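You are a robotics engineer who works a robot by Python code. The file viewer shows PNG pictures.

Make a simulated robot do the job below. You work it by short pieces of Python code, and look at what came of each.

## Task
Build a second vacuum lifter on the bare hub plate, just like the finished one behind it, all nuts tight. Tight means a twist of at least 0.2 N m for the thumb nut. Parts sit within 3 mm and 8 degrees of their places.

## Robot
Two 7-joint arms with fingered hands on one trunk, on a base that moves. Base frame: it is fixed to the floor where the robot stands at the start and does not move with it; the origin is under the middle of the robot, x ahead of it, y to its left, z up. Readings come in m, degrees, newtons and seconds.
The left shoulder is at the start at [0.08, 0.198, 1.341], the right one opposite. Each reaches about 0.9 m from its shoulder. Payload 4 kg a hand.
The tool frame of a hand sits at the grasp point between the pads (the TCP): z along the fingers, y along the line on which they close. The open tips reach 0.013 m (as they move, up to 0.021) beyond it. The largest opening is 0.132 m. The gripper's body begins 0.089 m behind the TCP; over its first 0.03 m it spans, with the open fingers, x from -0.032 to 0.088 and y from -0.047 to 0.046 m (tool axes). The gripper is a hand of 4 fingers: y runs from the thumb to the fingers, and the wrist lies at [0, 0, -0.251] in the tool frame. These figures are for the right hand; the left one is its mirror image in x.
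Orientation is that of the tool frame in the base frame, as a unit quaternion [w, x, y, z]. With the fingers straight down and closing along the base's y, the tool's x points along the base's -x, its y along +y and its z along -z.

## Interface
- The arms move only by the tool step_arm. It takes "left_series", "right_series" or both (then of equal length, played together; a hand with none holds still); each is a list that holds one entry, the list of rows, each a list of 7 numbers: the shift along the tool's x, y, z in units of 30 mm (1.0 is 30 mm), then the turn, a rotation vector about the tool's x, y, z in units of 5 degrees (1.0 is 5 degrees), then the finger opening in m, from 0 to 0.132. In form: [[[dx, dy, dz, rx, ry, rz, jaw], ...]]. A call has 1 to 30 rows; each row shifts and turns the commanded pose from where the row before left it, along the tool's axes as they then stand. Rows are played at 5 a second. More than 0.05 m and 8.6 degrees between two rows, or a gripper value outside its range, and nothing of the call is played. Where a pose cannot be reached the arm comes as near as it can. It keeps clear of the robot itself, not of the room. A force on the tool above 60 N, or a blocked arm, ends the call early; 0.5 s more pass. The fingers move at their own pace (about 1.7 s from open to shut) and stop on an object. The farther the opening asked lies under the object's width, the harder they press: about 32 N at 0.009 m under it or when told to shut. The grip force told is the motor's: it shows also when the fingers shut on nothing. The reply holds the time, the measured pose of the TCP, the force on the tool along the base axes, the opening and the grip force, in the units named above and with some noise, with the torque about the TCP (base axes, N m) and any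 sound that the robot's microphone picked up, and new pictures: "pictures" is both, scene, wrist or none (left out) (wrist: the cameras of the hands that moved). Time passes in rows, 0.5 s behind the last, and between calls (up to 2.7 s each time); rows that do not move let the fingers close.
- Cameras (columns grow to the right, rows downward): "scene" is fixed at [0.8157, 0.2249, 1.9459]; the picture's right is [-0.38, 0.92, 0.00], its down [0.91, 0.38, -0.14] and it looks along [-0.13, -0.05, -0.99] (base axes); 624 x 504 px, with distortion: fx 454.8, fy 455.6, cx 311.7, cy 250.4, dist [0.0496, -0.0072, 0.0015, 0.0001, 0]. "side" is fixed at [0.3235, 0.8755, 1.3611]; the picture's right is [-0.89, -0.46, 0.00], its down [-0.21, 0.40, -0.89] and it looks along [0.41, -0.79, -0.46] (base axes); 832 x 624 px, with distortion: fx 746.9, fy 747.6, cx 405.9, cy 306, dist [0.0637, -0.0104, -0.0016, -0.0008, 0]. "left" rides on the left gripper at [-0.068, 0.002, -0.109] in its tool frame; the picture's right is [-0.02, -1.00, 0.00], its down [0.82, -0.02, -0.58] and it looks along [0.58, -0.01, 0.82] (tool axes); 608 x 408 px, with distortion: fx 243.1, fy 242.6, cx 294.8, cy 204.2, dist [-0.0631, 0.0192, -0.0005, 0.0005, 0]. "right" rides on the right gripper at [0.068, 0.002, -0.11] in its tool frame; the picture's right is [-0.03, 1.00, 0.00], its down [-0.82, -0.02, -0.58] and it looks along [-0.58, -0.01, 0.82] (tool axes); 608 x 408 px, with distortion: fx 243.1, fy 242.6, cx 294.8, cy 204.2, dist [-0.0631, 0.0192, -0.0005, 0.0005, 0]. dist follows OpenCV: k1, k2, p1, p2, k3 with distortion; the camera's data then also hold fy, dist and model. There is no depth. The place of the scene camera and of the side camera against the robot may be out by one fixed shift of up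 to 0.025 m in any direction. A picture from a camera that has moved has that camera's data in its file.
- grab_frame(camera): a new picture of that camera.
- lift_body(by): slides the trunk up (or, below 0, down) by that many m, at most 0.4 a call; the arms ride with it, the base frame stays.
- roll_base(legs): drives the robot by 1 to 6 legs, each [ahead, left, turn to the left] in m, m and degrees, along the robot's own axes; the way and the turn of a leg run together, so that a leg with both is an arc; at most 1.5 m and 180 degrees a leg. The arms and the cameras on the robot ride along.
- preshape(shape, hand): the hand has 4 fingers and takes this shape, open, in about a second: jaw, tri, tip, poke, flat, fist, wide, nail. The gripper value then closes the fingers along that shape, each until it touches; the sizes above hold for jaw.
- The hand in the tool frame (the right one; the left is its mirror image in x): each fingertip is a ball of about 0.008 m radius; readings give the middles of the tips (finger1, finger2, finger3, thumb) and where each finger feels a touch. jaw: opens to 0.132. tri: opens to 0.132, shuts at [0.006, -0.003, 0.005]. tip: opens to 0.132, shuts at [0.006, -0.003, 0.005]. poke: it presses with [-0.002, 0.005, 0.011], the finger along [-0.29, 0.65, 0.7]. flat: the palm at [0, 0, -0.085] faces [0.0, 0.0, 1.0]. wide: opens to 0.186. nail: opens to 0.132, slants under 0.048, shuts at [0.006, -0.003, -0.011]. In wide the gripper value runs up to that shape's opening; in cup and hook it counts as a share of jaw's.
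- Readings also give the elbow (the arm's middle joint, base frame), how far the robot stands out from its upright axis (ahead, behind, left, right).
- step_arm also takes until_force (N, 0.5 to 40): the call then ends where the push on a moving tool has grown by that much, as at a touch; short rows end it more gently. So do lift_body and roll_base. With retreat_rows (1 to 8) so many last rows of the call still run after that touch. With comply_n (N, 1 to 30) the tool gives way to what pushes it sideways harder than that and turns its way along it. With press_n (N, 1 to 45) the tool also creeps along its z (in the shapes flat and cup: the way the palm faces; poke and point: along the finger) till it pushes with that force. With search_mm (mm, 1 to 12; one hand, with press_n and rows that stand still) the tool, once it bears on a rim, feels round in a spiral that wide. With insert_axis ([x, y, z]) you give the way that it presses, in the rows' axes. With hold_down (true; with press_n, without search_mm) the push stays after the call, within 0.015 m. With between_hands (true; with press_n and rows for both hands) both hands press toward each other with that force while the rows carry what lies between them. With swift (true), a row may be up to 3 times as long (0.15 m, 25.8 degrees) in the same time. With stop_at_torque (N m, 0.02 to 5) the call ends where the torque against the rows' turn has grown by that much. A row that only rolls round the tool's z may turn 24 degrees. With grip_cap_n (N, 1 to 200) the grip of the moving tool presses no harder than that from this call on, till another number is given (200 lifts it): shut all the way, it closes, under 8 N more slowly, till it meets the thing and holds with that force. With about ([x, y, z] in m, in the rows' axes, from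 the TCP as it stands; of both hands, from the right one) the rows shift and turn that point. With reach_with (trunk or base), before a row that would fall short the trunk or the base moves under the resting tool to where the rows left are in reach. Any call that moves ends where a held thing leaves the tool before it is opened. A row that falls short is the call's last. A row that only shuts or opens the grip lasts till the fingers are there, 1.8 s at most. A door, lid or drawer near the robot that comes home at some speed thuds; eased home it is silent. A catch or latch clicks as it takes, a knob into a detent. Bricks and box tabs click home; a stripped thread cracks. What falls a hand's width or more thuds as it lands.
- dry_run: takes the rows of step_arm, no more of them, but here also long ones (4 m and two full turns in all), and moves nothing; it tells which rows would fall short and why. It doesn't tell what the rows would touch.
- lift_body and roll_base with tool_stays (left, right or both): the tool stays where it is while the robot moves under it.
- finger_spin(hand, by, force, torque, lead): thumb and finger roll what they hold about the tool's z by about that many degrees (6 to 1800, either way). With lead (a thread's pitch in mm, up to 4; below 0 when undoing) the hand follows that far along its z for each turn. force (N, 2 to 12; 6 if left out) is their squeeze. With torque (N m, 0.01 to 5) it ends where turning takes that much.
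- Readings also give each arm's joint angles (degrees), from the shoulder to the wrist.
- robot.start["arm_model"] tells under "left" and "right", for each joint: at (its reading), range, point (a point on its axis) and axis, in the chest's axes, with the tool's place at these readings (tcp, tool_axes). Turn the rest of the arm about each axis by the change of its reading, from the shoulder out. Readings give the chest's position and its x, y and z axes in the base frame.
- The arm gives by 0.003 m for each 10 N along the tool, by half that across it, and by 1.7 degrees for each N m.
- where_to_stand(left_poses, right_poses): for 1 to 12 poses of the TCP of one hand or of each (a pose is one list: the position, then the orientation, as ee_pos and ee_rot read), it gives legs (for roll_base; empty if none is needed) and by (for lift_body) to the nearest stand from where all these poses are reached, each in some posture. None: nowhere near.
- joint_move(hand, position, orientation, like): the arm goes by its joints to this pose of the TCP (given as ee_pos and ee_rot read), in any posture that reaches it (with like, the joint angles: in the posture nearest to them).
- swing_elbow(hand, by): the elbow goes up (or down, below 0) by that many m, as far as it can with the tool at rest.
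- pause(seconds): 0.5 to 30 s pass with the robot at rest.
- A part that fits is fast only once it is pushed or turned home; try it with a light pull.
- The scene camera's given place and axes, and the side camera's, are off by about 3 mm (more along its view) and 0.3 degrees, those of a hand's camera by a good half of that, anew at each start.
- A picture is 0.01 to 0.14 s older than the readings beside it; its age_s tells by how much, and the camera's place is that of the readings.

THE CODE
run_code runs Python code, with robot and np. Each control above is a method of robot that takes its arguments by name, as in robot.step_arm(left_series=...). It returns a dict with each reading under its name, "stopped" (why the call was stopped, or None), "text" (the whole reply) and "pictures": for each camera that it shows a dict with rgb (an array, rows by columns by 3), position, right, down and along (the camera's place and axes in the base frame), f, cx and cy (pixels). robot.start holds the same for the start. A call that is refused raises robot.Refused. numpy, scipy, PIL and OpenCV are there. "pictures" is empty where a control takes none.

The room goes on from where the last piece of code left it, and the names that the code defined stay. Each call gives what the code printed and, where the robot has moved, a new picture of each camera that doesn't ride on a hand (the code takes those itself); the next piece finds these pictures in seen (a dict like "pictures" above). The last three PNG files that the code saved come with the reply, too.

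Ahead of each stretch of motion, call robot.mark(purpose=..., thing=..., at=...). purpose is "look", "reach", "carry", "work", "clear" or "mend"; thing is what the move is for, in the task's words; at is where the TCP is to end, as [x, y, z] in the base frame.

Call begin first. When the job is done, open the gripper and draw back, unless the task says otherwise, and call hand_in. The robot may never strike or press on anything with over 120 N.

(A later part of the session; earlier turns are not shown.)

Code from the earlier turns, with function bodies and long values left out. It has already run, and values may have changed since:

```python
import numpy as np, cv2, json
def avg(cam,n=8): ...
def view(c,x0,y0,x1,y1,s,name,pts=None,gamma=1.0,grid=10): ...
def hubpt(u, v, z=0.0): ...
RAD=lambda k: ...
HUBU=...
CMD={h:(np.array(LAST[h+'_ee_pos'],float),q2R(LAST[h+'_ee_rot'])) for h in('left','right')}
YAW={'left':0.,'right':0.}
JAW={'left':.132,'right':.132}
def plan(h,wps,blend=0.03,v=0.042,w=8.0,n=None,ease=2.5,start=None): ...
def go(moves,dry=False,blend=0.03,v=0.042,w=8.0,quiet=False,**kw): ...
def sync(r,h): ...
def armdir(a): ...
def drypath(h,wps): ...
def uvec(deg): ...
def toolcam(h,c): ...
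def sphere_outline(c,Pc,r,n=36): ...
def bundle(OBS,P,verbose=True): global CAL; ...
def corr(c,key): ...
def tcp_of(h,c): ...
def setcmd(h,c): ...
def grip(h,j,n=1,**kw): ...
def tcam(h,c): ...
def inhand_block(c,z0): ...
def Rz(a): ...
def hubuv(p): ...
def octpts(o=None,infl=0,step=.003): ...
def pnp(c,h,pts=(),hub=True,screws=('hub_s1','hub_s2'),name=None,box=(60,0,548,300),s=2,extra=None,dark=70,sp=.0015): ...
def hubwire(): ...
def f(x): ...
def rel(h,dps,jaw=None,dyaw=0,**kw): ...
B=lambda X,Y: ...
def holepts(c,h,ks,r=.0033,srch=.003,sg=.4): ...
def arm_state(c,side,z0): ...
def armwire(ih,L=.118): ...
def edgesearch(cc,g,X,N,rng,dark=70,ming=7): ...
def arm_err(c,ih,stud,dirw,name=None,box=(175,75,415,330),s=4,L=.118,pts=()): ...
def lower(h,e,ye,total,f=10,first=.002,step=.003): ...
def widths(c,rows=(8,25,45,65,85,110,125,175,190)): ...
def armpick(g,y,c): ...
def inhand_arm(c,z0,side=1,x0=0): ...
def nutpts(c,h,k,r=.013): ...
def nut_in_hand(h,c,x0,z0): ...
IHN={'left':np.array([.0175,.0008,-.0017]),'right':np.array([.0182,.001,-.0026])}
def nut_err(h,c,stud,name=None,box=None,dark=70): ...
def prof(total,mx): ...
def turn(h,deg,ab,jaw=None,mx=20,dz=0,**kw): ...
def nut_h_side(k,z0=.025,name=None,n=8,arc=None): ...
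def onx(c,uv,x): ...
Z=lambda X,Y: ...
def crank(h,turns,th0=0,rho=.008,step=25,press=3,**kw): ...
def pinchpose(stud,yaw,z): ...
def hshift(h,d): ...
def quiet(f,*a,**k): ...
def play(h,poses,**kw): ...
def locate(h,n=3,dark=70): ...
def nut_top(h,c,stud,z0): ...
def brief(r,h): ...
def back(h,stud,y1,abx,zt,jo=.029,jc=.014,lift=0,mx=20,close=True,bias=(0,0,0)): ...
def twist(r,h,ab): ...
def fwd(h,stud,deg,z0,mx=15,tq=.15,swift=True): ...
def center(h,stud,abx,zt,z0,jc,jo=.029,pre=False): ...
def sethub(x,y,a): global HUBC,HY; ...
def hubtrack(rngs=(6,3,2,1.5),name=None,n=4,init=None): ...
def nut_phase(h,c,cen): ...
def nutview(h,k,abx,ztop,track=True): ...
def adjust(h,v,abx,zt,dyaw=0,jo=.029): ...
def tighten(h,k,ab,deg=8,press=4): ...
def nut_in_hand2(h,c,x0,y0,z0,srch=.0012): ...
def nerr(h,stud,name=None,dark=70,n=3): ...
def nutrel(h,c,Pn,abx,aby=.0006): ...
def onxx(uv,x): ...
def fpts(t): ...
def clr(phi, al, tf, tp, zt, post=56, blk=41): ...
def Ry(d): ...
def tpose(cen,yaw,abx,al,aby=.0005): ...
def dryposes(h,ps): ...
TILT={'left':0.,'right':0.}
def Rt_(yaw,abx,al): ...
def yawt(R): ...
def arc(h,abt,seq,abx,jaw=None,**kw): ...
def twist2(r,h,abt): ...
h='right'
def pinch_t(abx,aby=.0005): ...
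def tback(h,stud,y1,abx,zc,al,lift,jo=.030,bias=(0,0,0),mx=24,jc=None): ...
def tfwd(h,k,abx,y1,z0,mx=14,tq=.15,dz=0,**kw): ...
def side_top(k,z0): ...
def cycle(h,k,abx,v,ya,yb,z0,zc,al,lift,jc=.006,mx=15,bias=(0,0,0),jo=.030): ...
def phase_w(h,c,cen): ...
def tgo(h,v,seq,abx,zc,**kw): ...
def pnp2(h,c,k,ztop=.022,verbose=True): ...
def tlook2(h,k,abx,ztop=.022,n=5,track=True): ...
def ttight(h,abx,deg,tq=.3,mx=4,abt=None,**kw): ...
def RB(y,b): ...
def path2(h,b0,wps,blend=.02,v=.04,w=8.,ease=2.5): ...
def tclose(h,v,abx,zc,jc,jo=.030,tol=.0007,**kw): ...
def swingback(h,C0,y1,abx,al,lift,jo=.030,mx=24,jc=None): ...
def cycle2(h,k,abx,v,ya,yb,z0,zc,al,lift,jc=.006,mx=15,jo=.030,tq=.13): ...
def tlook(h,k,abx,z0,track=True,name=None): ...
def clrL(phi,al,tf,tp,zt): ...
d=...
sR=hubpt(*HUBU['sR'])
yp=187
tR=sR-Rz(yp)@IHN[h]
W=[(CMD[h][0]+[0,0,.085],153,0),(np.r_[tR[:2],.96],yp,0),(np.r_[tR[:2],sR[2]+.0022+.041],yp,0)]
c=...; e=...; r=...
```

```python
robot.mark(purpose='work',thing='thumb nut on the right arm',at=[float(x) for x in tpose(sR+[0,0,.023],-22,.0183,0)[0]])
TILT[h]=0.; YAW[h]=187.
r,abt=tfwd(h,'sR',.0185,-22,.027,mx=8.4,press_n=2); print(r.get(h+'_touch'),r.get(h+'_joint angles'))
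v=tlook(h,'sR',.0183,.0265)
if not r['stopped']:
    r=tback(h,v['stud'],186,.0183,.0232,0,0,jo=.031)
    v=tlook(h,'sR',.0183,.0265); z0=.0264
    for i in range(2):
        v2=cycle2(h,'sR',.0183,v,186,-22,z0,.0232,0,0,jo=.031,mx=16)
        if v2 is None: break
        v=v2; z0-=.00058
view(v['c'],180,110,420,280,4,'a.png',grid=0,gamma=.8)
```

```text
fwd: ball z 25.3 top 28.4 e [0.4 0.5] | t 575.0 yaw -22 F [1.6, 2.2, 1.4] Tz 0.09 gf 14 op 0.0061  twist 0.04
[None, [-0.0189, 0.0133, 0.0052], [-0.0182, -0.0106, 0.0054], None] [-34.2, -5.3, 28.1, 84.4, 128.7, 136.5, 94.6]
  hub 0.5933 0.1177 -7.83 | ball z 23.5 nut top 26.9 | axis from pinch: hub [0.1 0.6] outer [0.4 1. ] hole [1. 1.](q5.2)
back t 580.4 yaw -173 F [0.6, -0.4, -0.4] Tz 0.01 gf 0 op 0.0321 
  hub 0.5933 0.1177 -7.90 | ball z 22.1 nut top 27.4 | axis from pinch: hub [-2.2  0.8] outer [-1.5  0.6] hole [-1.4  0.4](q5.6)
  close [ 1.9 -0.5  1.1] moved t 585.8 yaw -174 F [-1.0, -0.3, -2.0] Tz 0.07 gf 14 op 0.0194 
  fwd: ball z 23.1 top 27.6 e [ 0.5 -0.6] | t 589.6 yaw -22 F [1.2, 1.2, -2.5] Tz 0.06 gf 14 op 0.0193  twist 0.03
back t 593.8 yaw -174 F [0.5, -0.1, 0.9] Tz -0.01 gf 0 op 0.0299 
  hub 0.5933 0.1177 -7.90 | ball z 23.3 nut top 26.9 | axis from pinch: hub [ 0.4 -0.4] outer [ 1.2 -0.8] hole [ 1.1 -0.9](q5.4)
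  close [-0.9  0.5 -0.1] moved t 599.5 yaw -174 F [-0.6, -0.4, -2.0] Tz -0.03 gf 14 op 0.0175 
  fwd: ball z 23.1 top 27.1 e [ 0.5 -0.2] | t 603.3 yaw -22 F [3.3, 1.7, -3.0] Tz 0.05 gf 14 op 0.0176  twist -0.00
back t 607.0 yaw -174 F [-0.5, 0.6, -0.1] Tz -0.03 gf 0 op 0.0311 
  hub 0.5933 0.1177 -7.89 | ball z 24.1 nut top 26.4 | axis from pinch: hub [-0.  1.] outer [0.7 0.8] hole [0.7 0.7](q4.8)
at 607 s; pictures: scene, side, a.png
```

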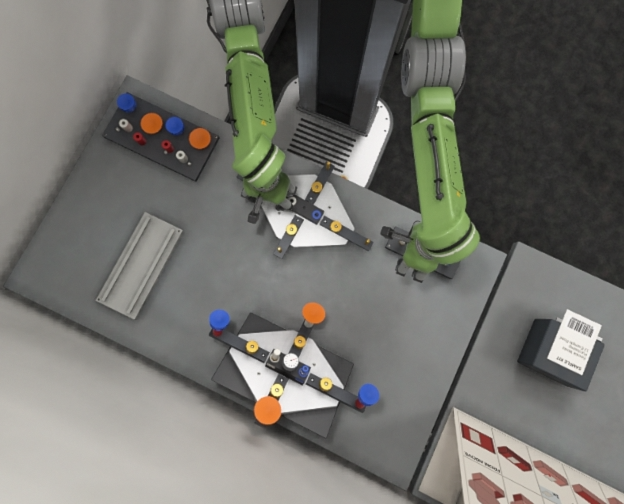

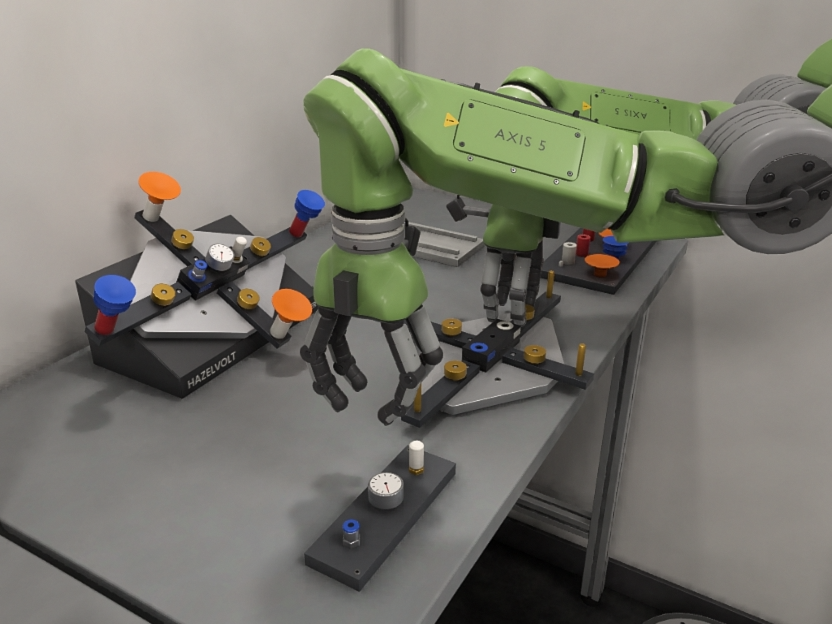

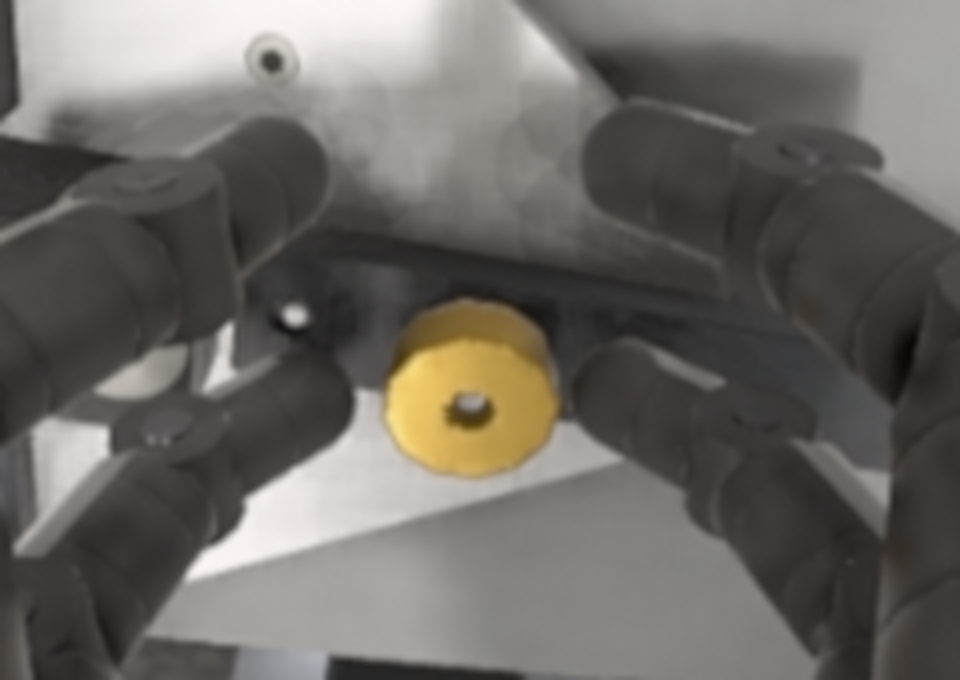

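```python
z0=.0263; v=tlook(h,'sR',.0183,z0)
for i in range(5):
    v2=cycle2(h,'sR',.0183,v,186,-22,z0,.0232 if i<2 else .0226,0,0,jo=.031,mx=16 if i<4 else 10,tq=.13 if i<4 else .11)
    if v2 is None: break
    v=v2; z0-=.00058
v=tlook(h,'sR',.0183,.023,name='a.png'); print(YAW[h],TILT[h])
```

```text
hub 0.5933 0.1177 -7.90 | ball z 24.1 nut top 26.4 | axis from pinch: hub [-0.  1.] outer [0.1 0.8] hole [-0.   0.7](q4.8)
  close [ 0.1 -0.9 -0.9] moved t 612.5 yaw -174 F [0.6, 0.8, -2.0] Tz 0.03 gf 14 op 0.0180 
  fwd: ball z 22.4 top 26.5 e [-0.5 -0.5] | t 616.4 yaw -22 F [1.7, 3.2, -2.1] Tz 0.07 gf 14 op 0.0180  twist 0.01
back t 619.8 yaw -174 F [-0.7, 0.0, -0.3] Tz 0.00 gf 0 op 0.0313 
  hub 0.5933 0.1177 -7.90 | ball z 23.6 nut top 26.0 | axis from pinch: hub [-1.5 -0.5] outer [-1.4 -0.6] hole [-1.6 -0.8](q5.1)
  close [ 1.4  0.7 -0.4] moved t 625.4 yaw -174 F [-0.5, -1.3, -2.3] Tz -0.02 gf 14 op 0.0195 
  fwd: ball z 21.4 top 25.9 e [0.6 0.1] | t 629.3 yaw -22 F [-1.5, 3.6, -3.8] Tz 0.10 gf 14 op 0.0193  twist 0.05
back t 633.0 yaw -174 F [0.3, -0.8, -0.5] Tz 0.02 gf 0 op 0.0306 
  hub 0.5933 0.1177 -7.89 | ball z 22.4 nut top 25.4 | axis from pinch: hub [ 1.2 -0.9] outer [ 1.3 -1. ] hole [ 0.9 -1.2](q4.5)
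  close [-1.3  0.8  0.2] moved t 638.7 yaw -174 F [0.3, -0.3, -2.0] Tz 0.02 gf 14 op 0.0171 
  fwd: ball z 21.6 top 25.3 e [-0.6  0.1] | t 642.5 yaw -22 F [2.4, 1.1, -4.0] Tz 0.08 gf 14 op 0.0171  twist 0.05
back t 646.2 yaw -174 F [0.0, 0.5, -0.1] Tz 0.00 gf 0 op 0.0316 
  hub 0.5933 0.1177 -7.90 | ball z 23.2 nut top 24.6 | axis from pinch: hub [-1.   1.2] outer [-1.1  0.9] hole [-1.2  0.8](q5.2)
  close [ 1.2 -0.9 -0.6] moved t 651.7 yaw -174 F [-1.6, 0.8, -1.4] Tz -0.04 gf 14 op 0.0125 
  fwd: ball z 22.2 top 24.7 e [-0.5  0.1] | t 655.7 yaw -22 F [0.0, -0.3, -0.9] Tz 0.03 gf 14 op 0.0116  twist 0.04
back t 659.0 yaw -174 F [0.7, -0.5, -0.1] Tz 0.02 gf 0 op 0.0303 
  hub 0.5933 0.1177 -7.90 | ball z 22.7 nut top 24.0 | axis from pinch: hub [-0.1  1.7] outer [-0.2  1.4] hole [-0.2  1.3](q5.4)
  close [ 0.3 -1.5 -0.1] moved t 664.5 yaw -174 F [-0.6, 1.1, -2.1] Tz 0.00 gf 14 op 0.0164 
  fwd: ball z 21.6 top 24.4 e [-0.2 -0.7] | t 667.7 yaw 112 F [-0.3, 2.2, -2.8] Tz 0.10 gf 14 op 0.0162 stopped in row 9 (right hand): the torque grew by the amount asked; the commanded pose is now the measured one twist 0.11
[None, [-0.0191, 0.0116, 0.0035], [-0.0182, -0.0122, 0.0045], None]
  hub 0.5933 0.1177 -7.90 | ball z 20.9 nut top 24.7 | axis from pinch: hub [-1.1 -0.6] outer [ 0.2 -0.8] hole [ 0.2 -0.8](q5.5)
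111.92100399011174 0.11454336548650332
at 669 s; pictures: scene, side, a.png
```

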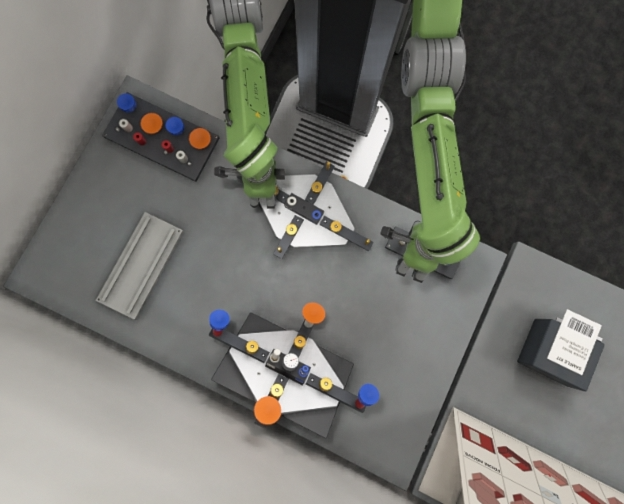

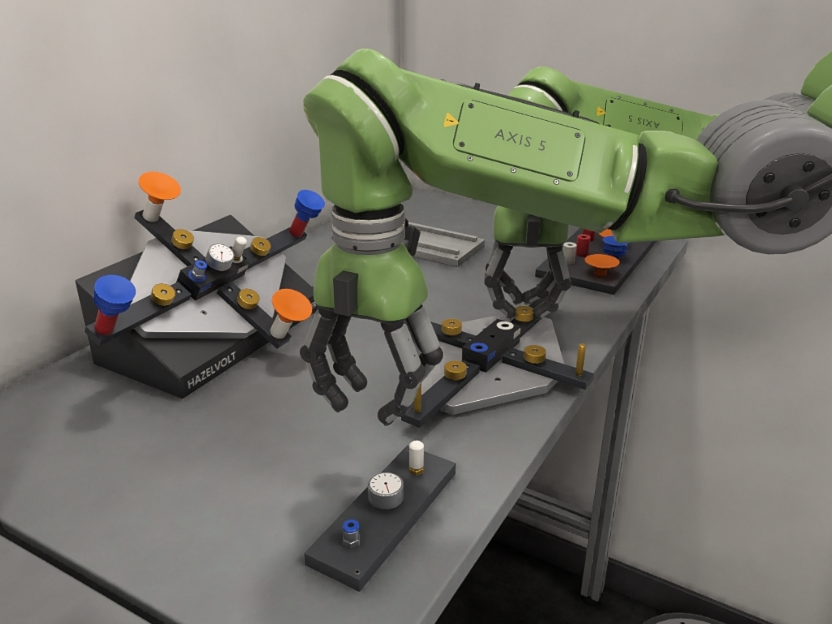

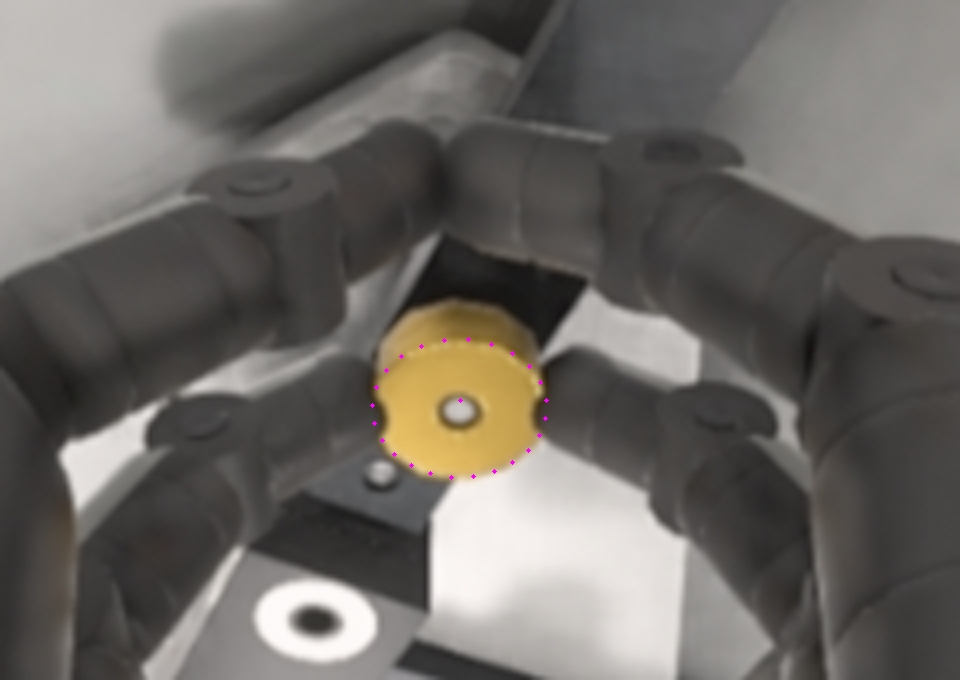

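```python
r=robot.step_arm(right_series=[[[0,0,0,0,0,0,.030]]]); JAW[h]=.030; print(brief(r,h))
TILT[h]=0.; v=tlook2(h,'sR',.0183,ztop=.023)
yt=YAW[h]+((v['ph']-YAW[h]+22)%30-22); print('yaw',YAW[h],'->',yt)
y0=YAW[h]; v['stud']=v['Pc']-[0,0,.023]
n=max(2,int(np.ceil(np.hypot(yt-y0,8)/7)))
r=tgo(h,v,[(y0+(yt-y0)*(i+1)/n,8*(i+1)/n,0,.030,(i+1)/n) for i in range(n)],.0183,.0192)
v=tlook2(h,'sR',.0183,ztop=.023)
view(v['c'],180,110,420,280,4,'a.png',grid=0,gamma=.8)
```

```text
t 671.6 yaw 112 F [-0.5, -0.2, 0.2] Tz 0.05 gf 0 op 0.0287 
pnp d [ 0.8  -0.31  0.45] [ 0.32  0.04 -0.16] infl 0.02 edges 50 med 0.06 pts [-0.5 -1.8  0.7  0.  -2.  -0.2 -0.3  2.7]
  hub 0.5933 0.1177 -7.91 ball z 20.4 axis from pinch [ 0.4 -1.2] r 12.66 flats 11 (0.10) yaw 111.6
yaw 111.92100399011174 -> 101.11014621113115
tgo t 672.5 yaw 101 F [-0.1, 0.0, -0.2] Tz -0.03 gf 0 op 0.0287 
pnp d [-0.2  -1.63  1.07] [ 0.03 -0.02 -0.06] infl 0.49 edges 13 med 0.15 pts [ 0.  -0.7  2.1  0.9 -0.8  0.   0.4 -0.1]
  hub 0.5933 0.1177 -7.87 ball z 20.0 axis from pinch [0.4 0.8] r 12.84 flats 11 (0.13) yaw 101.0
at 672 s; pictures: scene, side, a.png
```

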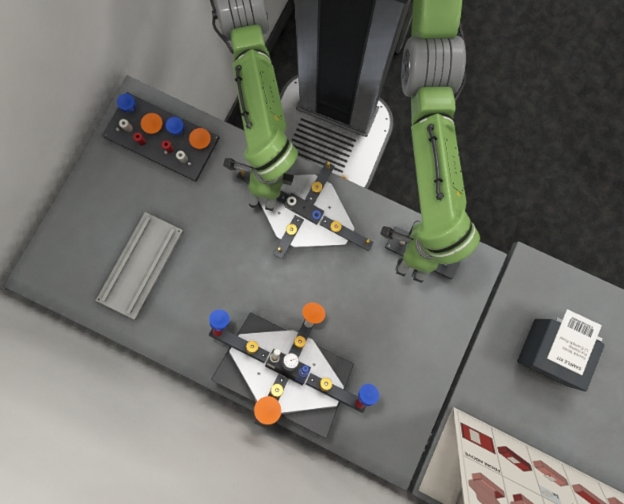

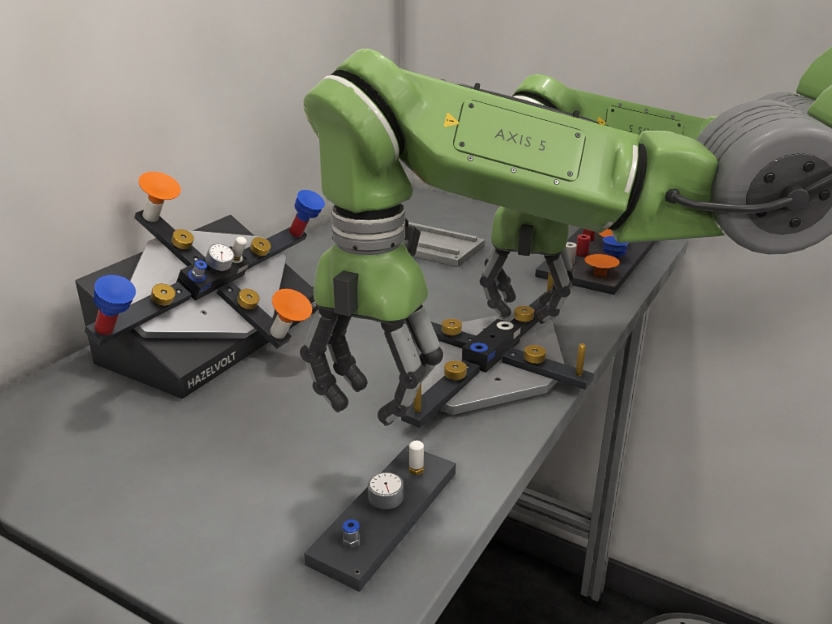

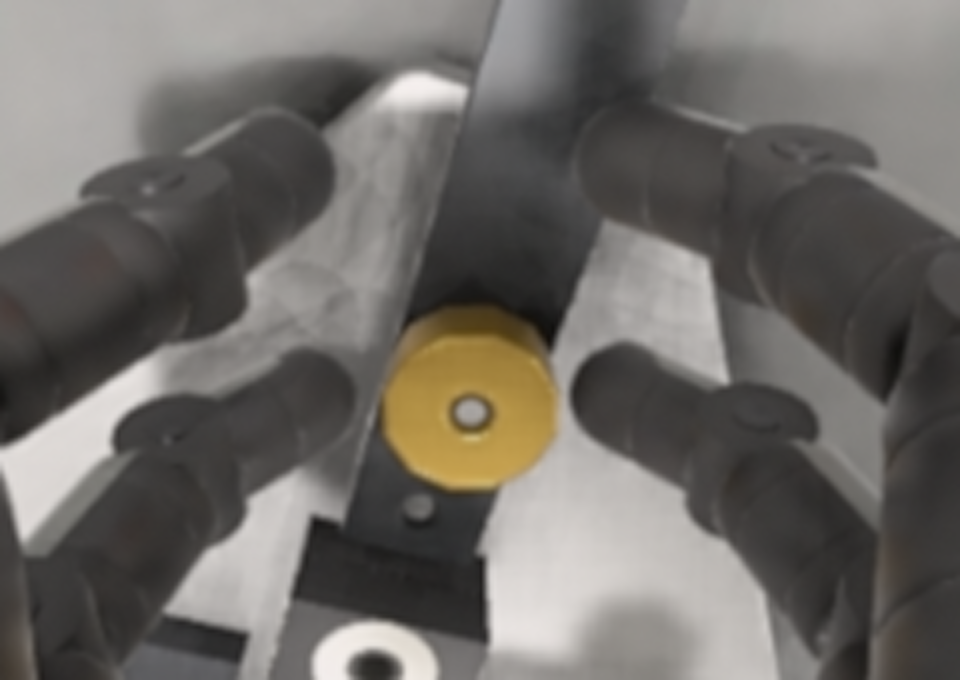

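```python
p0,R0=CMD[h]; d=Rz(YAW[h])@np.array([.0002,.0006,0])+[0,0,-.0006]
r=play(h,[(p0+d,R0,.030)]*2+[(p0+d,R0,.007)],grip_cap_n=200); print(brief(r,h),r[h+'_touch'],r[h+'_fingertips'])
v=tlook2(h,'sR',.0183,ztop=.023); view(v['c'],180,110,420,280,4,'a.png',grid=0,gamma=.8)
e=Rz(YAW[h]).T@(v['Pc']-v['pc'])
if np.hypot(*e[:2])<.0013 and np.hypot(*r[h+'_ft_force'][:2])<4:
    abt=pinch_t(.0183+e[0]*.6,.0005+e[1]*.6)
    r,tw=ttight(h,.0183,14,tq=.25,abt=abt)
    for i in range(3):
        if r['stopped'] or tw>.31 or np.hypot(*r[h+'_ft_force'][:2])>4.5: break
        r,tw=ttight(h,.0183,6,tq=.2,abt=abt)
    v=tlook2(h,'sR',.0183,ztop=.023); view(v['c'],180,110,420,280,4,'b.png',grid=0,gamma=.8)
```

```text
t 678.0 yaw 101 F [-1.0, 4.6, -3.9] Tz -0.09 gf 32 op 0.0176  [None, [-0.018, 0.0126, 0.0037], [-0.0183, -0.013, 0.0061], None] [[0.0175, 0.0033, -0.0004], [-0.0173, 0.0171, 0.0043], [-0.0175, -0.0174, 0.0038], [0.0193, -0.0065, 0.0]]
pnp d [-0.91 -0.92  2.23] [ 0.03 -0.01 -0.03] infl 0.25 edges 12 med 0.32 pts [-0.  -0.6  2.4  0.7 -0.4  0.   0.1  0. ]
  hub 0.5933 0.1177 -7.86 ball z 18.3 axis from pinch [-1.9 -0.2] r 12.77 flats 7 (0.04) yaw 101.0
at 679 s; pictures: scene, side, a.png
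```

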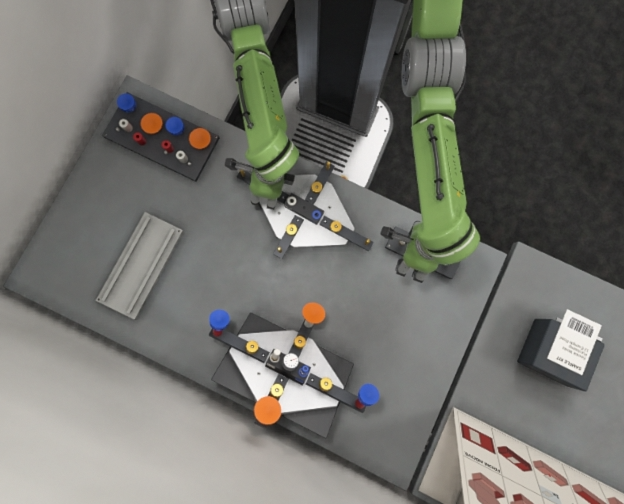

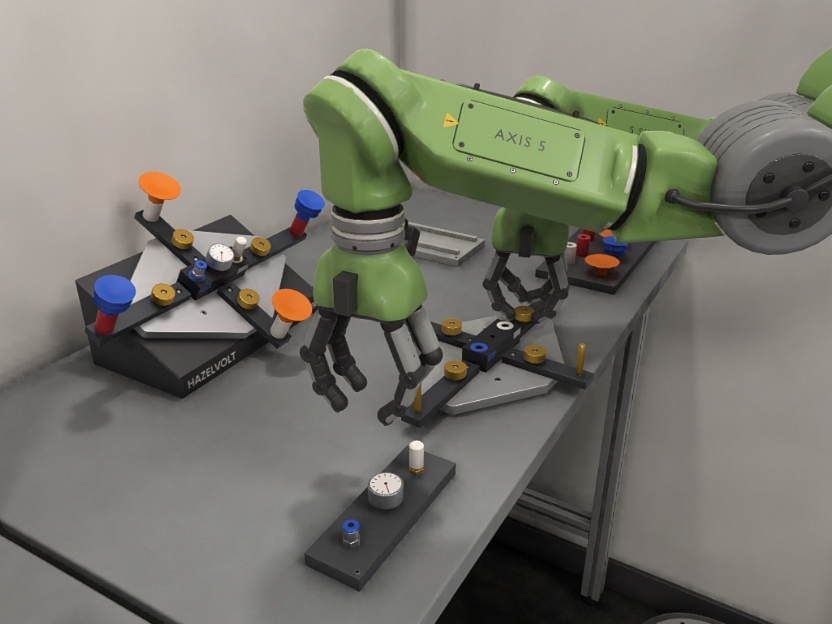

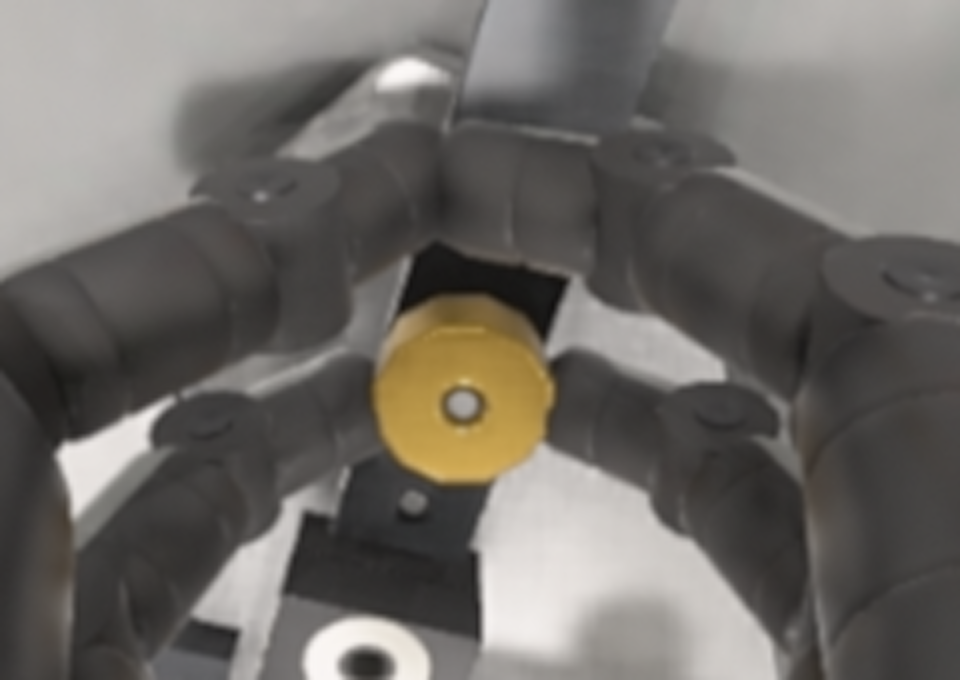

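```python
robot.mark(purpose='mend',thing='thumb nut on the right arm',at=[float(x) for x in CMD[h][0]])
r=robot.step_arm(right_series=[[[0,0,0,0,0,0,.028]]]); JAW[h]=.028; print(brief(r,h))
v=tlook2(h,'sR',.0183,ztop=.023); view(v['c'],180,110,420,280,4,'a.png',grid=0,gamma=.8)
```

```text
t 681.5 yaw 101 F [0.4, -0.4, 0.8] Tz 0.06 gf 0 op 0.0272 
pnp d [ 0.18 -2.28  0.6 ] [ 0.07 -0.   -0.11] infl 0.36 edges 12 med 0.18 pts [ 0.  -0.5  2.1  0.4 -0.8 -0.2  0.3  0.3]
  hub 0.5933 0.1177 -7.89 ball z 18.2 axis from pinch [-1.6  0.3] r 12.82 flats 11 (0.13) yaw 101.0
at 681 s; pictures: scene, side, a.png
```

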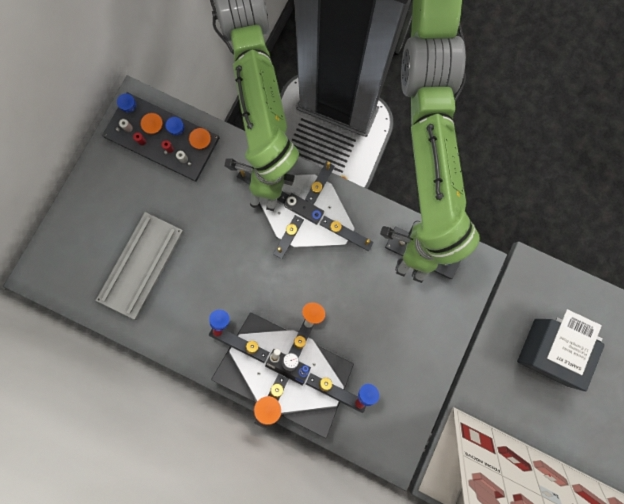

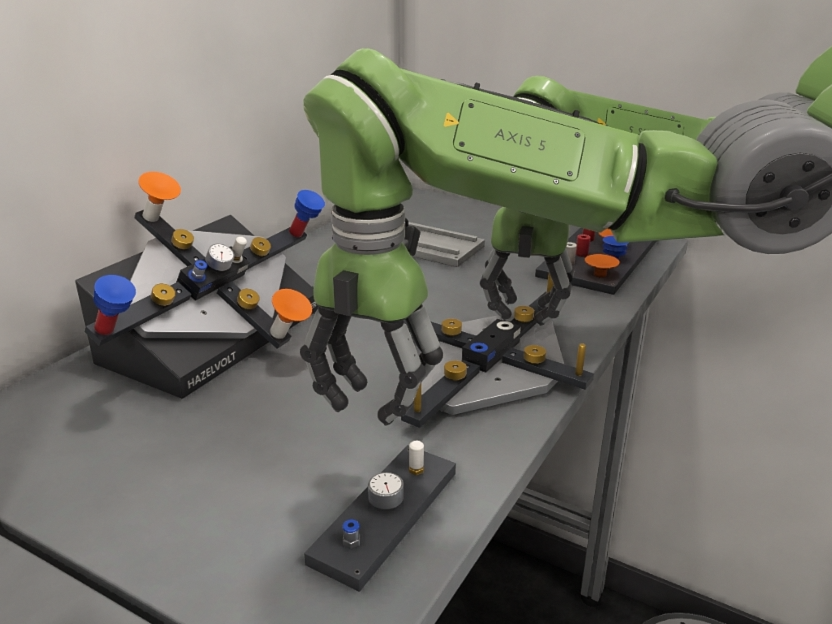

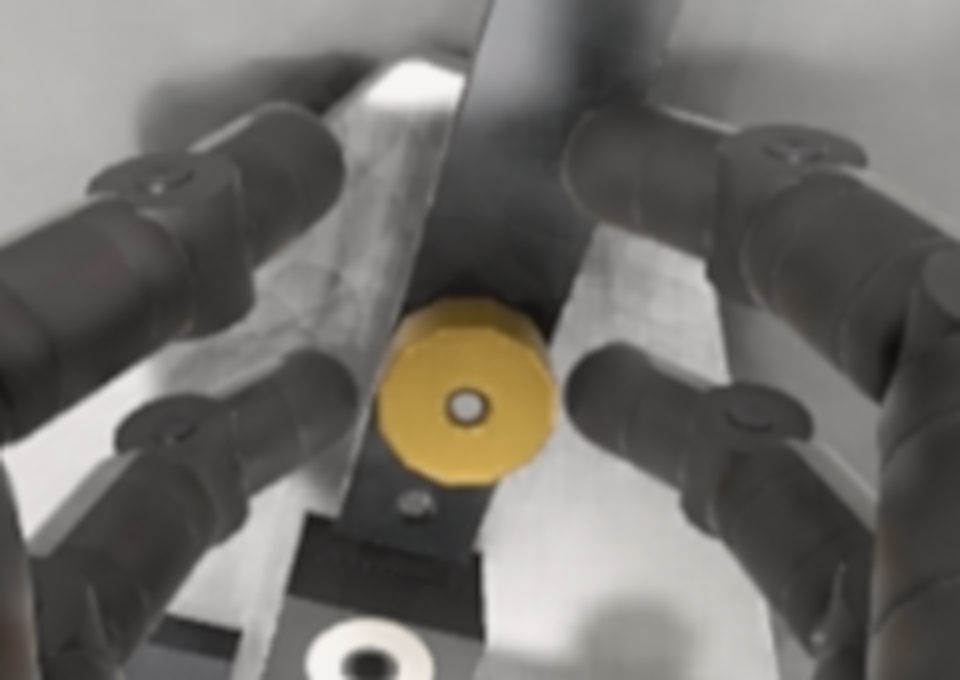

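```python
robot.mark(purpose='work',thing='thumb nut on the right arm',at=[float(x) for x in tpose(v['stud']+[0,0,.018],75,.0183,8)[0]])
p0,R0=CMD[h]; d=Rz(YAW[h])@np.array([-.0011,.0002,0])
r=play(h,[(p0+d,R0,.028)])
v=tlook2(h,'sR',.0183,ztop=.023,track=False); e=Rz(YAW[h]).T@(v['Pc']-v['pc'])
if np.hypot(*e[:2])<.001:
    r=play(h,[(p0+d,R0,.007)]); print(brief(r,h),r[h+'_touch'])
    v=tlook2(h,'sR',.0183,ztop=.023,track=False); e=Rz(YAW[h]).T@(v['Pc']-v['pc'])
    if np.hypot(*e[:2])<.0014 and np.hypot(*r[h+'_ft_force'][:2])<4:
        abt=pinch_t(.0183+e[0]*.6,.0005+e[1]*.6)
        r,tw=ttight(h,.0183,14,tq=.25,abt=abt)
        for i in range(3):
            if r['stopped'] or tw>.31 or np.hypot(*r[h+'_ft_force'][:2])>4.5: break
            r,tw=ttight(h,.0183,6,tq=.2,abt=abt)
        v=tlook2(h,'sR',.0183,ztop=.023)
view(v['c'],180,110,420,280,4,'b.png',grid=0,gamma=.8)
```

```text
pnp d [-0.67  0.52 -1.35] [-0.   -0.01 -0.19] infl 0.28 edges 13 med 0.09 pts [ 0.1 -0.5  2.3  1.1 -0.3 -0.2 -0.2 -0.5]
  hub 0.5933 0.1177 -7.89 ball z 19.0 axis from pinch [ 0.4 -0.8] r 12.81 flats 10 (0.14) yaw 101.1
t 687.4 yaw 101 F [1.0, -3.7, 0.0] Tz 0.03 gf 23 op 0.0132  [None, [-0.0197, 0.012, 0.005], [-0.0199, -0.0134, 0.0052], None]
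pnp d [ 0.37 -1.98  0.84] [ 0.03 -0.02 -0.18] infl 0.18 edges 5 med 0.22 pts [-0.  -0.6  2.8  0.6 -0.5  0.1  0.  -0.2]
  hub 0.5933 0.1177 -7.89 ball z 18.9 axis from pinch [ 2.5 -1.1] r 12.86 flats 11 (0.15) yaw 101.1
at 688 s; pictures: scene, side, b.png
```

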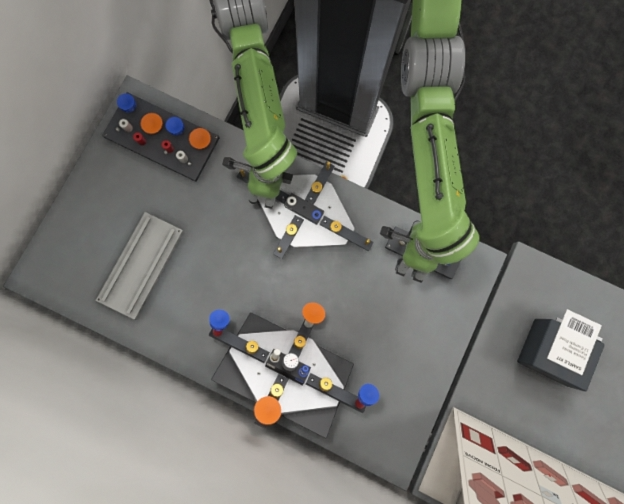

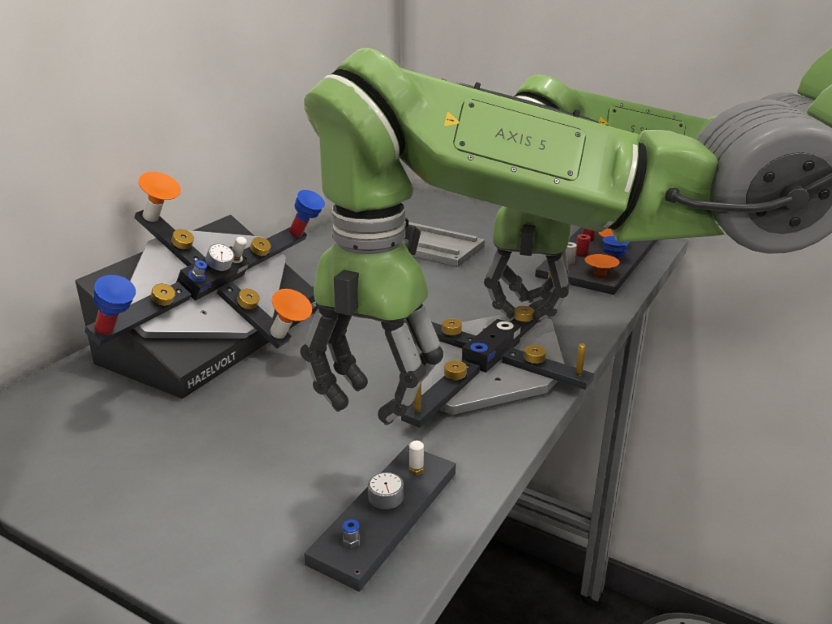

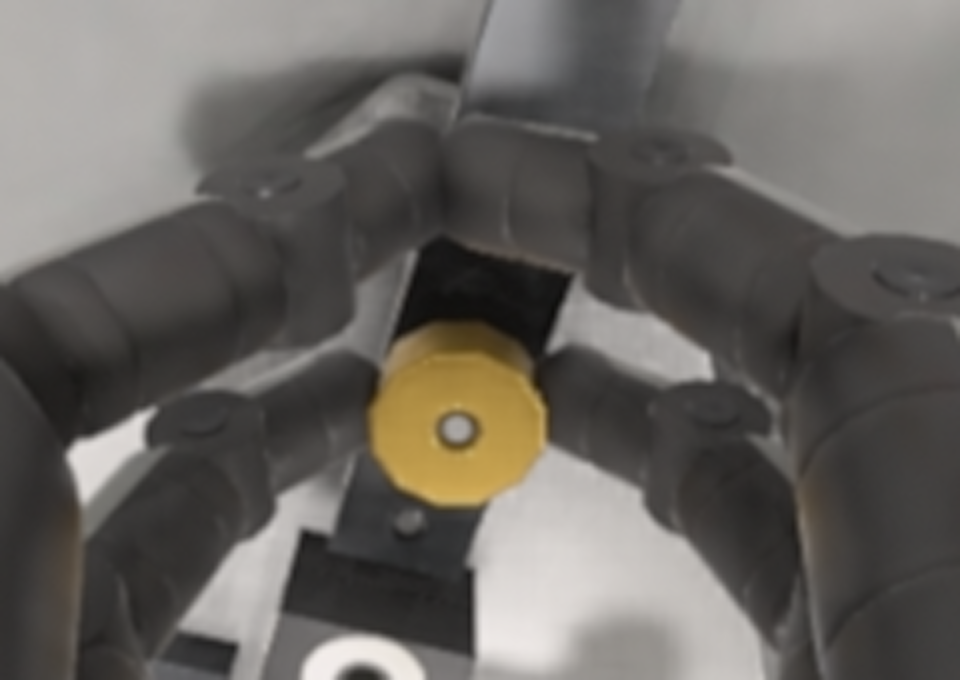

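```python
robot.mark(purpose='mend',thing='thumb nut on the right arm',at=[float(x) for x in CMD[h][0]])
r=robot.step_arm(right_series=[[[0,0,0,0,0,0,.028]]]); JAW[h]=.028
v=tlook2(h,'sR',.0183,ztop=.023,track=False); e=Rz(YAW[h]).T@(v['Pc']-v['pc'])
p0,R0=CMD[h]; d=Rz(YAW[h])@np.array([e[0],e[1],0])*.6*(np.hypot(*e[:2])>.0007)
r=play(h,([(p0+d,R0,.028)]*2 if d.any() else [])+[(p0+d,R0,.006)],grip_cap_n=14); print(np.round(d*1000,1),brief(r,h),r[h+'_touch'])
v=tlook2(h,'sR',.0183,ztop=.023,track=False); e=Rz(YAW[h]).T@(v['Pc']-v['pc'])
view(v['c'],180,110,420,280,4,'b.png',grid=0,gamma=.8)
```

```text
pnp d [-0.27 -0.97  2.26] [ 0.03 -0.02 -0.11] infl 0.28 edges 16 med 0.17 pts [ 0.2 -0.4  2.1  0.7 -1.7  0.1  0.4 -0.2]
  hub 0.5933 0.1177 -7.89 ball z 19.3 axis from pinch [ 0.4 -1.3] r 12.76 flats 11 (0.13) yaw 101.1
[0.7 0.4 0. ] t 694.3 yaw 101 F [-1.7, -1.5, -2.9] Tz 0.05 gf 14 op 0.0191  [None, [-0.0192, 0.0144, 0.0052], [-0.0191, -0.012, 0.0051], None]
pnp d [-0.16 -1.5   0.71] [ 0.06 -0.   -0.13] infl 0.27 edges 7 med 0.25 pts [ 0.  -0.5  2.5  0.4 -0.7 -0.1  0.3  0.1]
  hub 0.5933 0.1177 -7.89 ball z 18.6 axis from pinch [1.2 0.4] r 12.87 flats 10 (0.14) yaw 101.2
at 695 s; pictures: scene, side, b.png
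```

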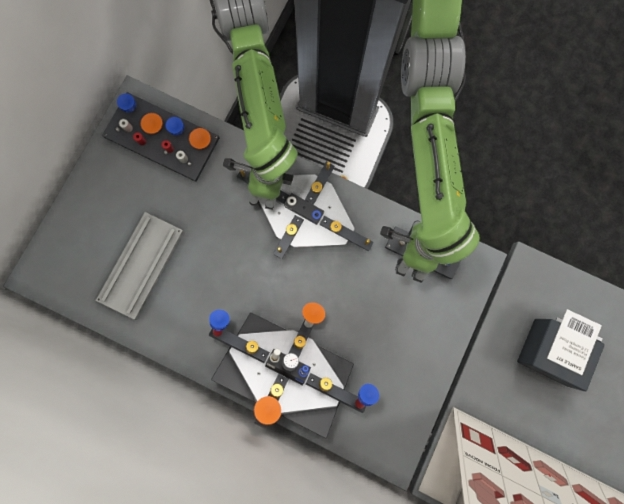

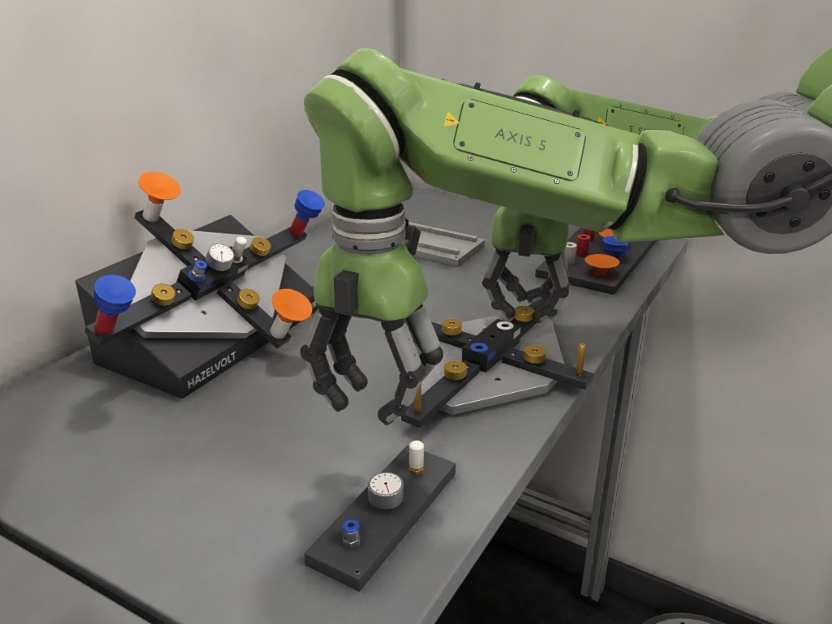

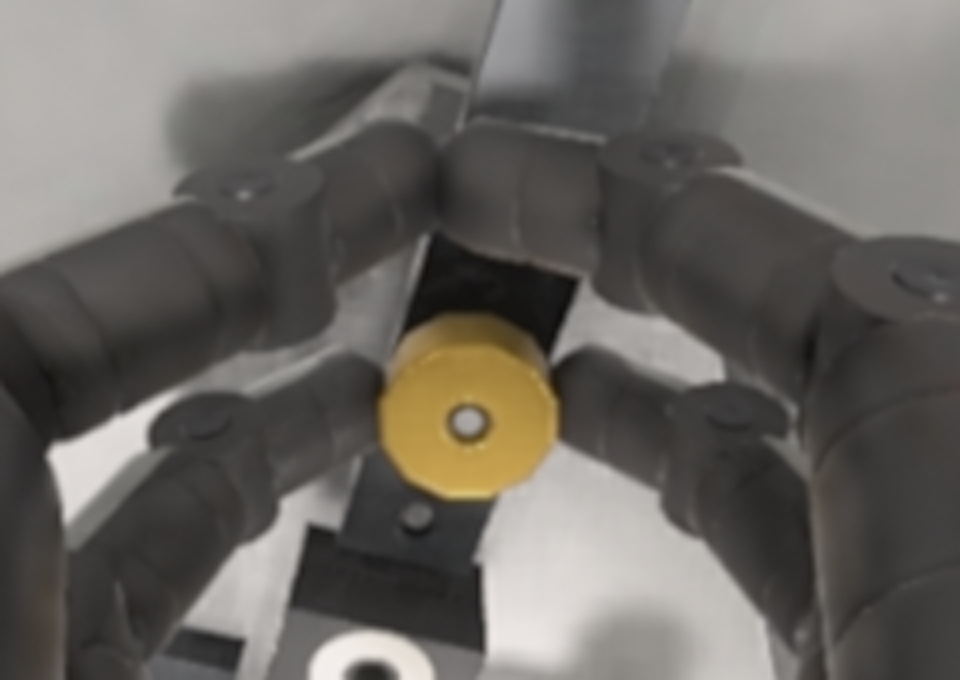

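```python
r=robot.step_arm(right_series=[[[0,0,0,0,0,0,.028]]]); JAW[h]=.028
v=tlook2(h,'sR',.0183,ztop=.023,track=False); e=Rz(YAW[h]).T@(v['Pc']-v['pc'])+[.001,0,0]
p0,R0=CMD[h]; d=Rz(YAW[h])@np.array([e[0],e[1],0])*.6
r=play(h,[(p0+d,R0,.028)]*2); print(np.round(d*1000,1))
v=tlook2(h,'sR',.0183,ztop=.023,track=False); e=Rz(YAW[h]).T@(v['Pc']-v['pc'])+[.001,0,0]
if np.hypot(*e[:2])<.001:
    r=play(h,[(p0+d,R0,.006)]); print(brief(r,h),r[h+'_touch'],r[h+'_fingertips'])
    v=tlook2(h,'sR',.0183,ztop=.023,track=False)
view(v['c'],180,110,420,280,4,'b.png',grid=0,gamma=.8)
```

```text
pnp d [-1.18 -2.07  0.58] [ 0.03 -0.01 -0.15] infl 0.21 edges 13 med 0.13 pts [ 0.  -0.7  2.   0.7 -0.4  0.1 -0.2 -0.2]
  hub 0.5933 0.1177 -7.89 ball z 19.2 axis from pinch [0.6 0.9] r 12.80 flats 10 (0.13) yaw 101.1
[-0.7  0.8  0. ]
pnp d [-0.49 -1.86  1.18] [ 0.04 -0.02 -0.1 ] infl 0.34 edges 13 med 0.13 pts [ 0.1 -0.7  2.3  0.7 -0.6  0.1  0.1 -0.2]
  hub 0.5933 0.1177 -7.89 ball z 19.3 axis from pinch [0.2 0.4] r 12.82 flats 11 (0.12) yaw 101.0
at 698 s; pictures: scene, side, b.png
```

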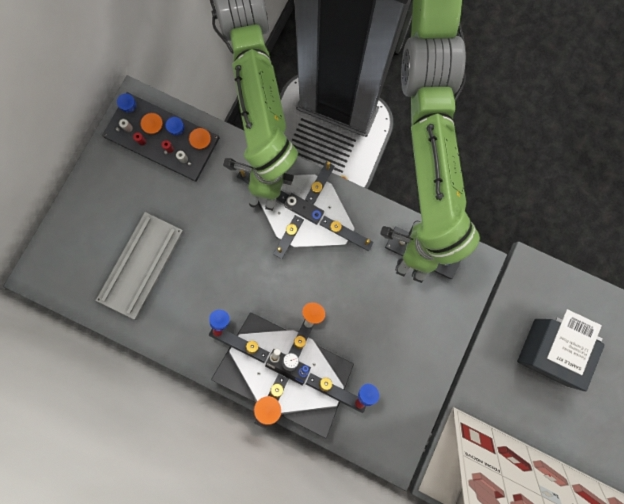

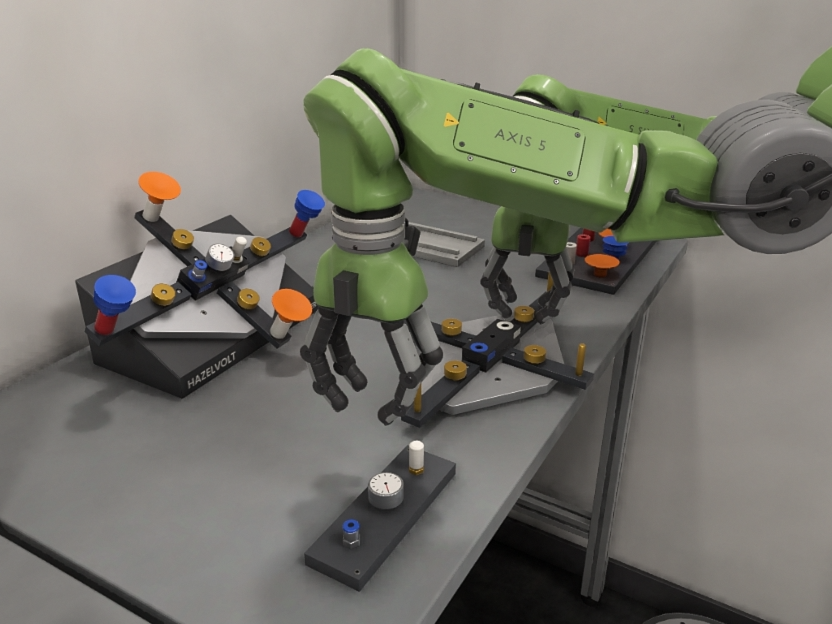

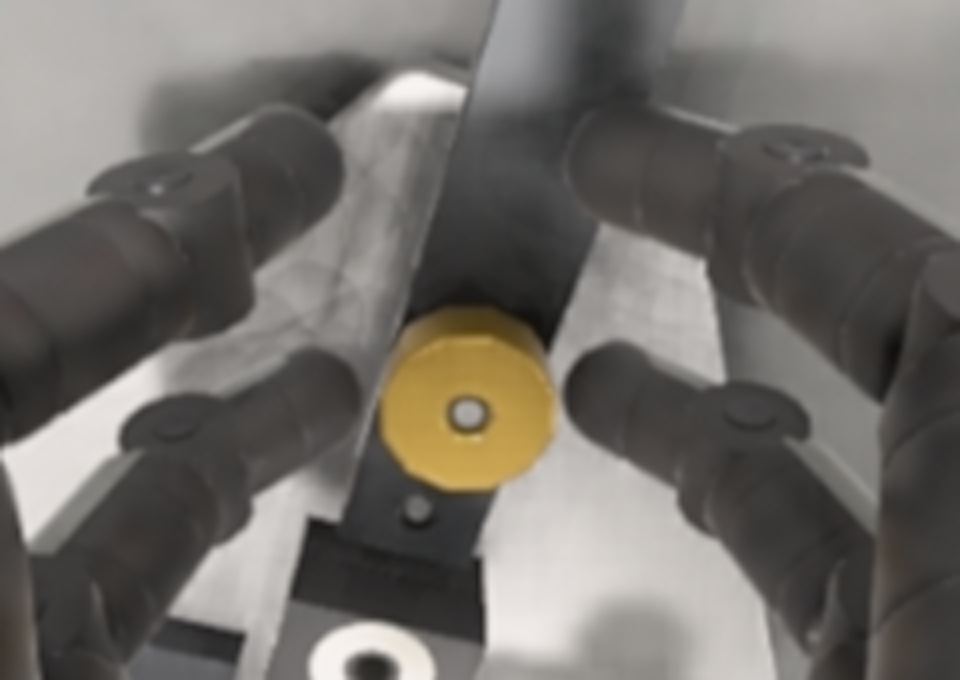

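```python
robot.mark(purpose='work',thing='thumb nut on the right arm',at=[float(x) for x in tpose(v['stud']+[0,0,.018],75,.0183,8)[0]])
p0,R0=CMD[h]; d=Rz(YAW[h])@np.array([.0006,.0001,0])
r=play(h,[(p0+d,R0,.028)]*2+[(p0+d,R0,.006)]); print(brief(r,h),r[h+'_touch'],r[h+'_fingertips'])
v=tlook2(h,'sR',.0183,ztop=.023,track=False); e=Rz(YAW[h]).T@(v['Pc']-v['pc'])
view(v['c'],180,110,420,280,4,'a.png',grid=0,gamma=.8)
if -.0019<e[0]<.0004 and np.hypot(*r[h+'_ft_force'][:2])<3:
    r=play(h,[(p0+d,R0,.006)]*2,grip_cap_n=27); print(brief(r,h),r[h+'_touch'])
    v=tlook2(h,'sR',.0183,ztop=.023,track=False); e=Rz(YAW[h]).T@(v['Pc']-v['pc'])
    view(v['c'],180,110,420,280,4,'b.png',grid=0,gamma=.8)
```

```text
t 703.4 yaw 101 F [-0.4, 1.8, -1.7] Tz -0.05 gf 14 op 0.0177  [None, [-0.0158, 0.0132, 0.005], [-0.0166, -0.0125, 0.0051], None] [[0.0179, 0.0043, 0.0005], [-0.0183, 0.0173, 0.0045], [-0.018, -0.018, 0.0057], [0.018, -0.0079, 0.0011]]
pnp d [ 0.05 -1.39  1.26] [ 0.05 -0.01 -0.11] infl 0.20 edges 10 med 0.31 pts [-0.1 -0.4  2.9  0.4 -0.3 -0.1  0.1  0.5]
  hub 0.5933 0.1177 -7.89 ball z 18.8 axis from pinch [-1.8 -0.7] r 12.82 flats 10 (0.14) yaw 101.1
t 706.3 yaw 101 F [-0.7, 3.9, -3.2] Tz -0.08 gf 27 op 0.0176  [None, [-0.0174, 0.0119, 0.0048], [-0.0169, -0.0125, 0.0061], None]
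pnp d [ 0.03 -1.51  1.25] [ 0.06 -0.01 -0.12] infl 0.29 edges 11 med 0.27 pts [-0.  -0.5  2.4  0.2 -0.7  0.1  0.2  0.3]
  hub 0.5933 0.1177 -7.89 ball z 18.6 axis from pinch [-2.2 -0.8] r 12.79 flats 9 (0.04) yaw 101.0
at 707 s; pictures: scene, side, a.png, b.png
```

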